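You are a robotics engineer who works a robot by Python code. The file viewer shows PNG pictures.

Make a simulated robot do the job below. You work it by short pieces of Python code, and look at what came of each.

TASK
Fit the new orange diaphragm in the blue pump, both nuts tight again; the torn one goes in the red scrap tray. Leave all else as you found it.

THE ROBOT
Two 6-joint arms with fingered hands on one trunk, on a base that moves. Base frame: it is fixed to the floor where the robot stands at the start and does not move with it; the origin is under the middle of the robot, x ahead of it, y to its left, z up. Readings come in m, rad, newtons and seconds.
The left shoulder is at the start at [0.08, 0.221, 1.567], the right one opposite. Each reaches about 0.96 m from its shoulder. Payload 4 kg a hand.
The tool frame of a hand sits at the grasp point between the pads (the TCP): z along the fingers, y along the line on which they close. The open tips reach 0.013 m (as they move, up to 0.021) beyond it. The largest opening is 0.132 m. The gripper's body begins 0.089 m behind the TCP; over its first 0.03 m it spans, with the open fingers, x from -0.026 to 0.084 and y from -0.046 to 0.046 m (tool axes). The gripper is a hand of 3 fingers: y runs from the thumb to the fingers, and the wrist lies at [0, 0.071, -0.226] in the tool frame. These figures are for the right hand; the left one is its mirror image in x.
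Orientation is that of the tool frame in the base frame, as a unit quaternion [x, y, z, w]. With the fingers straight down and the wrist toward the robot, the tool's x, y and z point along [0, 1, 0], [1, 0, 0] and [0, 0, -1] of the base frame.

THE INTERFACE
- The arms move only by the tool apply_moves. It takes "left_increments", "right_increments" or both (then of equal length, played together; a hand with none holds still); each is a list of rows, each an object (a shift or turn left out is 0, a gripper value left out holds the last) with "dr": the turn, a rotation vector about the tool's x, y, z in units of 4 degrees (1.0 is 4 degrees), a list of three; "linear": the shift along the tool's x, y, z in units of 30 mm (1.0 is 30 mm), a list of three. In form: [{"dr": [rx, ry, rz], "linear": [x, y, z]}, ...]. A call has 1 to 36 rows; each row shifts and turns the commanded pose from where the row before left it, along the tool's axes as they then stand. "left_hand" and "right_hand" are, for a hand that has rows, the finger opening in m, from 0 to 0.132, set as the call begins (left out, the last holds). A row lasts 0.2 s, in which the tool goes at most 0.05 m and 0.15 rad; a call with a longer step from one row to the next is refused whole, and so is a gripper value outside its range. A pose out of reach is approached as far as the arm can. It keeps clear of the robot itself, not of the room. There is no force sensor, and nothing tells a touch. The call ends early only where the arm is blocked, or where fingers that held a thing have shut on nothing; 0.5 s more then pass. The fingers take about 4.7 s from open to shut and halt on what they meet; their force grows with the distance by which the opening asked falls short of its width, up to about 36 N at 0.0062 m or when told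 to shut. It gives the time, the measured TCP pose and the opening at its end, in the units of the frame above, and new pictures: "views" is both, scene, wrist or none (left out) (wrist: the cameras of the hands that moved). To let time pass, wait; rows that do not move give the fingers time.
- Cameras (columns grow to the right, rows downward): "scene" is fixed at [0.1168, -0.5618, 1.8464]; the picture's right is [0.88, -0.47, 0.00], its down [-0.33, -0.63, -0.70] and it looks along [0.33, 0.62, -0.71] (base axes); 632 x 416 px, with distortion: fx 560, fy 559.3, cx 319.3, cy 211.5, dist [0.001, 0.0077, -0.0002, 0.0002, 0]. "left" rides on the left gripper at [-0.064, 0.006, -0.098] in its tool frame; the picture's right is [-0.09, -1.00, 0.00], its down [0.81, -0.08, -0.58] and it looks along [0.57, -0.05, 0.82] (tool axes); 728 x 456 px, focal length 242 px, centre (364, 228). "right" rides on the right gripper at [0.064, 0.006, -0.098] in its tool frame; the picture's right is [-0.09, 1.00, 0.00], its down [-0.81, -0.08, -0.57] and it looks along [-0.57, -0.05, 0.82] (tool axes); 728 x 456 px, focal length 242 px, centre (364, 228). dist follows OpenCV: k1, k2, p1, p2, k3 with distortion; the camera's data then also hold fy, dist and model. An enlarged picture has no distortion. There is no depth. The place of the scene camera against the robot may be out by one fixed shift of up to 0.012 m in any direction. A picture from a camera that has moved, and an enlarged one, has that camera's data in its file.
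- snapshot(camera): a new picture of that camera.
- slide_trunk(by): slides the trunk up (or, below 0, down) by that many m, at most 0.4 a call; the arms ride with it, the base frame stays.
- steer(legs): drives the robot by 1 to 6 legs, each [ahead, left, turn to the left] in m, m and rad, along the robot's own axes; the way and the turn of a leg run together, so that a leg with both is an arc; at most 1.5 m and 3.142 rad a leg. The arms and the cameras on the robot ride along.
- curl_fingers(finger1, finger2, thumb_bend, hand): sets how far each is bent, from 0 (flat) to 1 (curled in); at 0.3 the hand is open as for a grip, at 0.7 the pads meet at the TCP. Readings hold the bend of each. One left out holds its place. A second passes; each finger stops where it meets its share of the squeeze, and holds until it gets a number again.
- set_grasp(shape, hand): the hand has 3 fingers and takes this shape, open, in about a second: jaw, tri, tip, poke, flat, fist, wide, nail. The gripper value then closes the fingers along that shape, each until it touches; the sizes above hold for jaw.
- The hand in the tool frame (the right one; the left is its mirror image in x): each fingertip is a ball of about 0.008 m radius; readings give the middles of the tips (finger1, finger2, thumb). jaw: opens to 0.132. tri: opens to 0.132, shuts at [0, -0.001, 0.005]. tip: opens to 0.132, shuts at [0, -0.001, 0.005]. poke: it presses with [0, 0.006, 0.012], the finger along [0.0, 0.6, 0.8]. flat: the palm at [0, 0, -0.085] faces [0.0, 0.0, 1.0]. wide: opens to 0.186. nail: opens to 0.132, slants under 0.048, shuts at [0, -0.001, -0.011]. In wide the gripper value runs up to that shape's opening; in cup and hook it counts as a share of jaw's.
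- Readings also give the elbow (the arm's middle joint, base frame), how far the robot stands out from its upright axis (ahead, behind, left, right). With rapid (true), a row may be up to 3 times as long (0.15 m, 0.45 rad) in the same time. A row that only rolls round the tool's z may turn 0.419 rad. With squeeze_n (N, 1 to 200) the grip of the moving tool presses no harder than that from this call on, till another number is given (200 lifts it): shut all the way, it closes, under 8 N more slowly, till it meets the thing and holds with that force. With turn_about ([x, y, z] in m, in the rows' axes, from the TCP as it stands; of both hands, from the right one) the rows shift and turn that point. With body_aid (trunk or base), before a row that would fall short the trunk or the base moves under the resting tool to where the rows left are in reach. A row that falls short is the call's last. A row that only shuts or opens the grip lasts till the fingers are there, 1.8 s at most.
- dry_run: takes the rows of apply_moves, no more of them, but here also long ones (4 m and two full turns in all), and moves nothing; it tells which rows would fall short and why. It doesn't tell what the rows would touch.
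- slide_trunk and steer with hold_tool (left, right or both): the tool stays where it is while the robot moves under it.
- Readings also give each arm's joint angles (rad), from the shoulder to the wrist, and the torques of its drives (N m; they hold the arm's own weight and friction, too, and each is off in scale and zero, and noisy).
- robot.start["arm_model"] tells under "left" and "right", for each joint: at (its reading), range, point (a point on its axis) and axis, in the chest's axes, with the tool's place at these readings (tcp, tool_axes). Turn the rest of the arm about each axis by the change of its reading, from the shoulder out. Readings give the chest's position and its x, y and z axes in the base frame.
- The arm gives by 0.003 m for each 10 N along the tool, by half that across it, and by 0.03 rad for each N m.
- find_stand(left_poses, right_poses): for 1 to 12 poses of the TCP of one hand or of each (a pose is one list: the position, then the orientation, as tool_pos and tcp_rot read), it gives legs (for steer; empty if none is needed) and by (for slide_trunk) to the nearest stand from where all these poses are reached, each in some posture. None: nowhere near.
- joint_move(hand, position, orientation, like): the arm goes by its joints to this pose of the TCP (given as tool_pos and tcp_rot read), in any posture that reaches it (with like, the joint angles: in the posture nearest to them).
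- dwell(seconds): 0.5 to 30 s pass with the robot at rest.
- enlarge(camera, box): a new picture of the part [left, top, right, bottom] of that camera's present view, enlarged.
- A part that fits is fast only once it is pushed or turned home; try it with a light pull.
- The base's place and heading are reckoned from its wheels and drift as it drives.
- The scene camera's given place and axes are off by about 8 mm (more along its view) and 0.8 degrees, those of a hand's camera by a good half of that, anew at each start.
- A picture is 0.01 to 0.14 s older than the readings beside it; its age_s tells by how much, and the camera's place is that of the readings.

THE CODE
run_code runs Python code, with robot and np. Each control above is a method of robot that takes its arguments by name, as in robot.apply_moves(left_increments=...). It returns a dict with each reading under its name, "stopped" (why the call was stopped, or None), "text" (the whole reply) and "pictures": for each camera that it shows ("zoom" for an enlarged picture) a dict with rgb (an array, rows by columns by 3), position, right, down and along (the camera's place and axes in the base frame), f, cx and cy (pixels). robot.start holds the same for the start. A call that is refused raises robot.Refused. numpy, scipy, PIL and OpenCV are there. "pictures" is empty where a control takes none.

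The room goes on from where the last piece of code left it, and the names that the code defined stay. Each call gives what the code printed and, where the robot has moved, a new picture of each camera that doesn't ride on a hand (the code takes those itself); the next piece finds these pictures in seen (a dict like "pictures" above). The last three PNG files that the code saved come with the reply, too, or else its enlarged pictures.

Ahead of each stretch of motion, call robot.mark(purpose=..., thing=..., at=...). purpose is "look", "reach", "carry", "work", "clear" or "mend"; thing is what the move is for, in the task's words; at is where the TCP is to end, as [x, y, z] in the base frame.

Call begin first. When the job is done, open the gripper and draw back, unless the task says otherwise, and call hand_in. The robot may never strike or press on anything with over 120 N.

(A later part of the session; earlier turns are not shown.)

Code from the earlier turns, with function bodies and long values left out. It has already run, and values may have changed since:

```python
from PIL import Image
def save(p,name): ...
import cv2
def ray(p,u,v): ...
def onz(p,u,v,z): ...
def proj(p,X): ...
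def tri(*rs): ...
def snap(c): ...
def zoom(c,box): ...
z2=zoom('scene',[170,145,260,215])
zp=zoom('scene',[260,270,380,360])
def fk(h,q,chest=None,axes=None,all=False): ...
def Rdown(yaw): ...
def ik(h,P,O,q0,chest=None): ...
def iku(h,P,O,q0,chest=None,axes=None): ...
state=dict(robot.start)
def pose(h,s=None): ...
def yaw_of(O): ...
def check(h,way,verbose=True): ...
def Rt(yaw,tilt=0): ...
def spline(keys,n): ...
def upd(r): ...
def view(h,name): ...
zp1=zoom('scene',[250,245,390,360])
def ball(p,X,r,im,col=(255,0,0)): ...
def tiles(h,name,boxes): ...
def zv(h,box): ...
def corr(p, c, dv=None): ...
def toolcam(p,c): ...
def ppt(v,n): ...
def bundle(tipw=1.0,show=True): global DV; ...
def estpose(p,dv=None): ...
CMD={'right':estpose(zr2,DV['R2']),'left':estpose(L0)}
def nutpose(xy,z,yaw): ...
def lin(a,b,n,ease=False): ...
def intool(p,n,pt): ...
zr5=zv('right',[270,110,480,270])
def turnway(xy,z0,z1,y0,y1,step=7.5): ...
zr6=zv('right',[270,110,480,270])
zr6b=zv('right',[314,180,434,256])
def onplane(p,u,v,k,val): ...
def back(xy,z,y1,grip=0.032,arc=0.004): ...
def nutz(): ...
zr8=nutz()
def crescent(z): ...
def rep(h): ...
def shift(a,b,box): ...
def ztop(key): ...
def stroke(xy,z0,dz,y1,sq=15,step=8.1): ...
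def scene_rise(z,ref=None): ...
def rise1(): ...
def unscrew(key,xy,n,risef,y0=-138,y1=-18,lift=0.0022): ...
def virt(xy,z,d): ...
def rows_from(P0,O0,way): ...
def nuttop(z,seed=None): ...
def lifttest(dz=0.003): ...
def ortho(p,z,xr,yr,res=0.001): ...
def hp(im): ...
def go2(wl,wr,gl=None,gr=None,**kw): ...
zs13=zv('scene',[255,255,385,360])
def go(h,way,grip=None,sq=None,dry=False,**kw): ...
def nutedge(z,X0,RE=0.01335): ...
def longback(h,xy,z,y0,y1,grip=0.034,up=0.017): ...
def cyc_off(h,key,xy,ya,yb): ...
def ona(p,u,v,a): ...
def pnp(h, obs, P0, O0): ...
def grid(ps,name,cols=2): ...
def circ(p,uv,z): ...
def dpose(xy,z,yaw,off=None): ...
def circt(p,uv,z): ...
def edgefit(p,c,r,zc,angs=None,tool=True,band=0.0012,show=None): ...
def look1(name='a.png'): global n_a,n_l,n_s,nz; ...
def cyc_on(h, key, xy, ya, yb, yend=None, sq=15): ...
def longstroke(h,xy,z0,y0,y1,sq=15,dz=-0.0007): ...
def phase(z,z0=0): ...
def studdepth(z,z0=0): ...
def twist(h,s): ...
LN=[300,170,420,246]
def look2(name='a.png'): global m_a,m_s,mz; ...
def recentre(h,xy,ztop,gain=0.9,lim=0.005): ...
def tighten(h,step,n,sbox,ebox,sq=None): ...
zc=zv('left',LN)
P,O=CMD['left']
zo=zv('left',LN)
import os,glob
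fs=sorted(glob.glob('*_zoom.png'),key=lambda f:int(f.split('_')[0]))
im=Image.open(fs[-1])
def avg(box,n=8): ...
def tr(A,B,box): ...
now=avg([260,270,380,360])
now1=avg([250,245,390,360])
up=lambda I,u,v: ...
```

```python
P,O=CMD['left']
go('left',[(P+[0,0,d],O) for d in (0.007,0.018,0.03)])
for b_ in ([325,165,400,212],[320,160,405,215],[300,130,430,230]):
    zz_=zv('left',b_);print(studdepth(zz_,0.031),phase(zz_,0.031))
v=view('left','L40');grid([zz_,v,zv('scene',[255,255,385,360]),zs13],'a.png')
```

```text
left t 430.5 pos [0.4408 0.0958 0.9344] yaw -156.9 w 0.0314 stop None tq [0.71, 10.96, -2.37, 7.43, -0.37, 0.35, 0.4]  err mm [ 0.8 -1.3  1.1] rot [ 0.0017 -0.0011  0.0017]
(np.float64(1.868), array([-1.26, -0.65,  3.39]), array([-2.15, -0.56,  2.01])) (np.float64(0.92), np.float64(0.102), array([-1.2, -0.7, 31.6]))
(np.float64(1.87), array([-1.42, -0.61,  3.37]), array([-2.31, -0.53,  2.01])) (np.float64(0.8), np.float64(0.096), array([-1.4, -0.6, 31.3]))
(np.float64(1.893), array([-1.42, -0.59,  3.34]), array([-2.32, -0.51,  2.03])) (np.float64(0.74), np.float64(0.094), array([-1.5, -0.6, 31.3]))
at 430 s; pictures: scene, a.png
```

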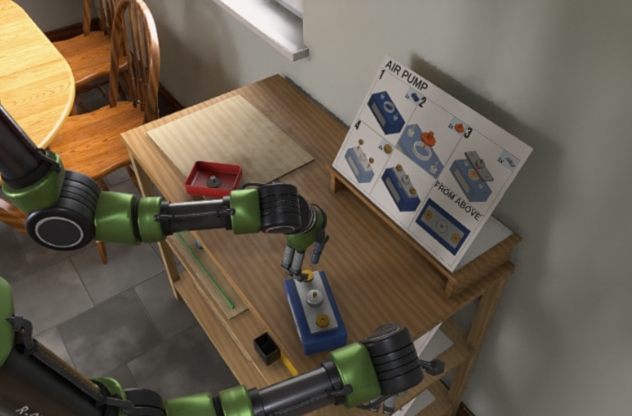

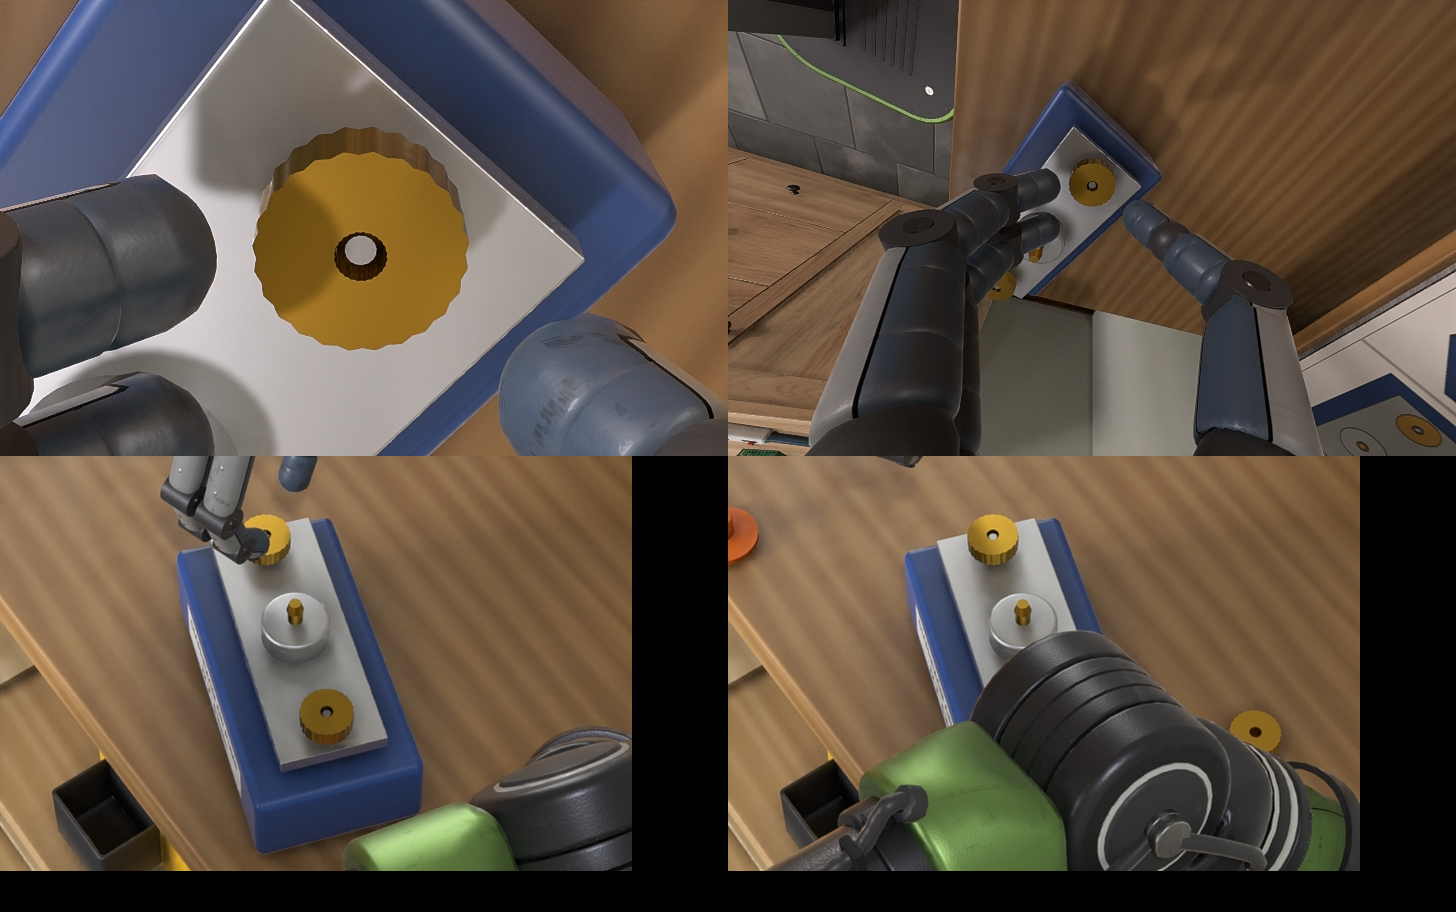

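```python
Pl,Ol=CMD['left'];P,O=CMD['right'];n=14
wl=spline([(0,*Pl,-157),(0.3,0.437,0.13,0.97,-152),(1,0.40,0.32,1.01,-130)],n)
wr=spline([(0,*P,-130),(1,0.41,-0.27,0.97,-125)],n)
t=robot.dry_run(left_increments=rows_from(*CMD['left'],wl),right_increments=rows_from(*CMD['right'],wr))['text'];print(t)
if t.startswith('every'):
    robot.mark(purpose='clear',thing='blue pump',at=[0.40,0.32,1.01])
    go2(wl,wr,gl=0.12,gr=0.12)
grid([zv('scene',[255,255,385,360]),zv('scene',[170,145,260,215]),z2,view('left','Lend')],'a.png')
```

```text
every row is in reach
left fingertips at the last pose, as now bent (base frame): [[0.377, 0.309, 1.006], [0.395, 0.294, 1.006], [0.416, 0.337, 1.007]]
right fingertips at the last pose, as now bent (base frame): [[0.407, -0.297, 0.963], [0.387, -0.284, 0.963], [0.424, -0.251, 0.964]]
left t 434.0 pos [0.4015 0.319  1.0113] yaw -130.2 w 0.1212 stop None tq [0.71, 8.26, -2.34, 7.66, -0.51, 0.4, 0.39]  err mm [ 1.5 -1.   1.3] rot [-0.005   0.0039 -0.0042]
right t 434.0 pos [ 0.4106 -0.2704  0.9683] yaw -124.8 w 0.1197 stop None tq [1.78, 11.64, 0.72, 6.38, 0.34, 0.02, -0.06]  err mm [ 0.6 -0.4 -1.7] rot [0.0063 0.0001 0.0034]
at 434 s; pictures: scene, a.png
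```

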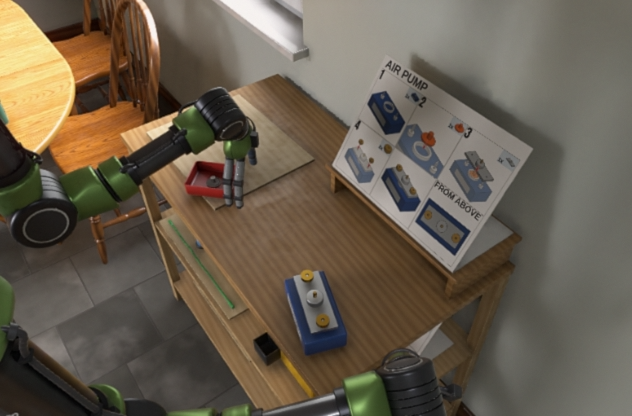

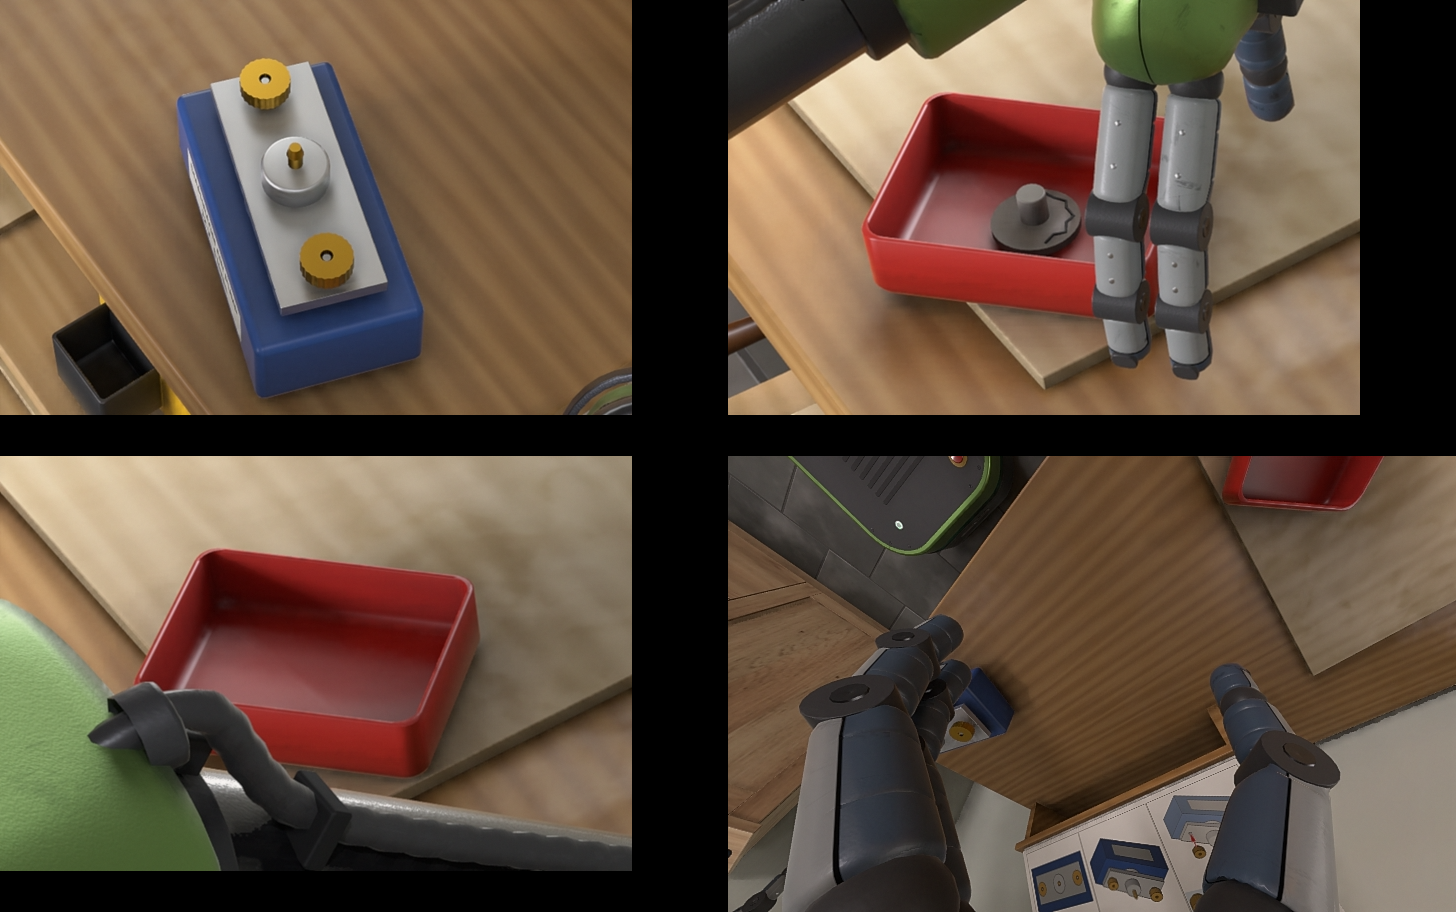

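Request:
hand_in()

```text
Handed in.
```

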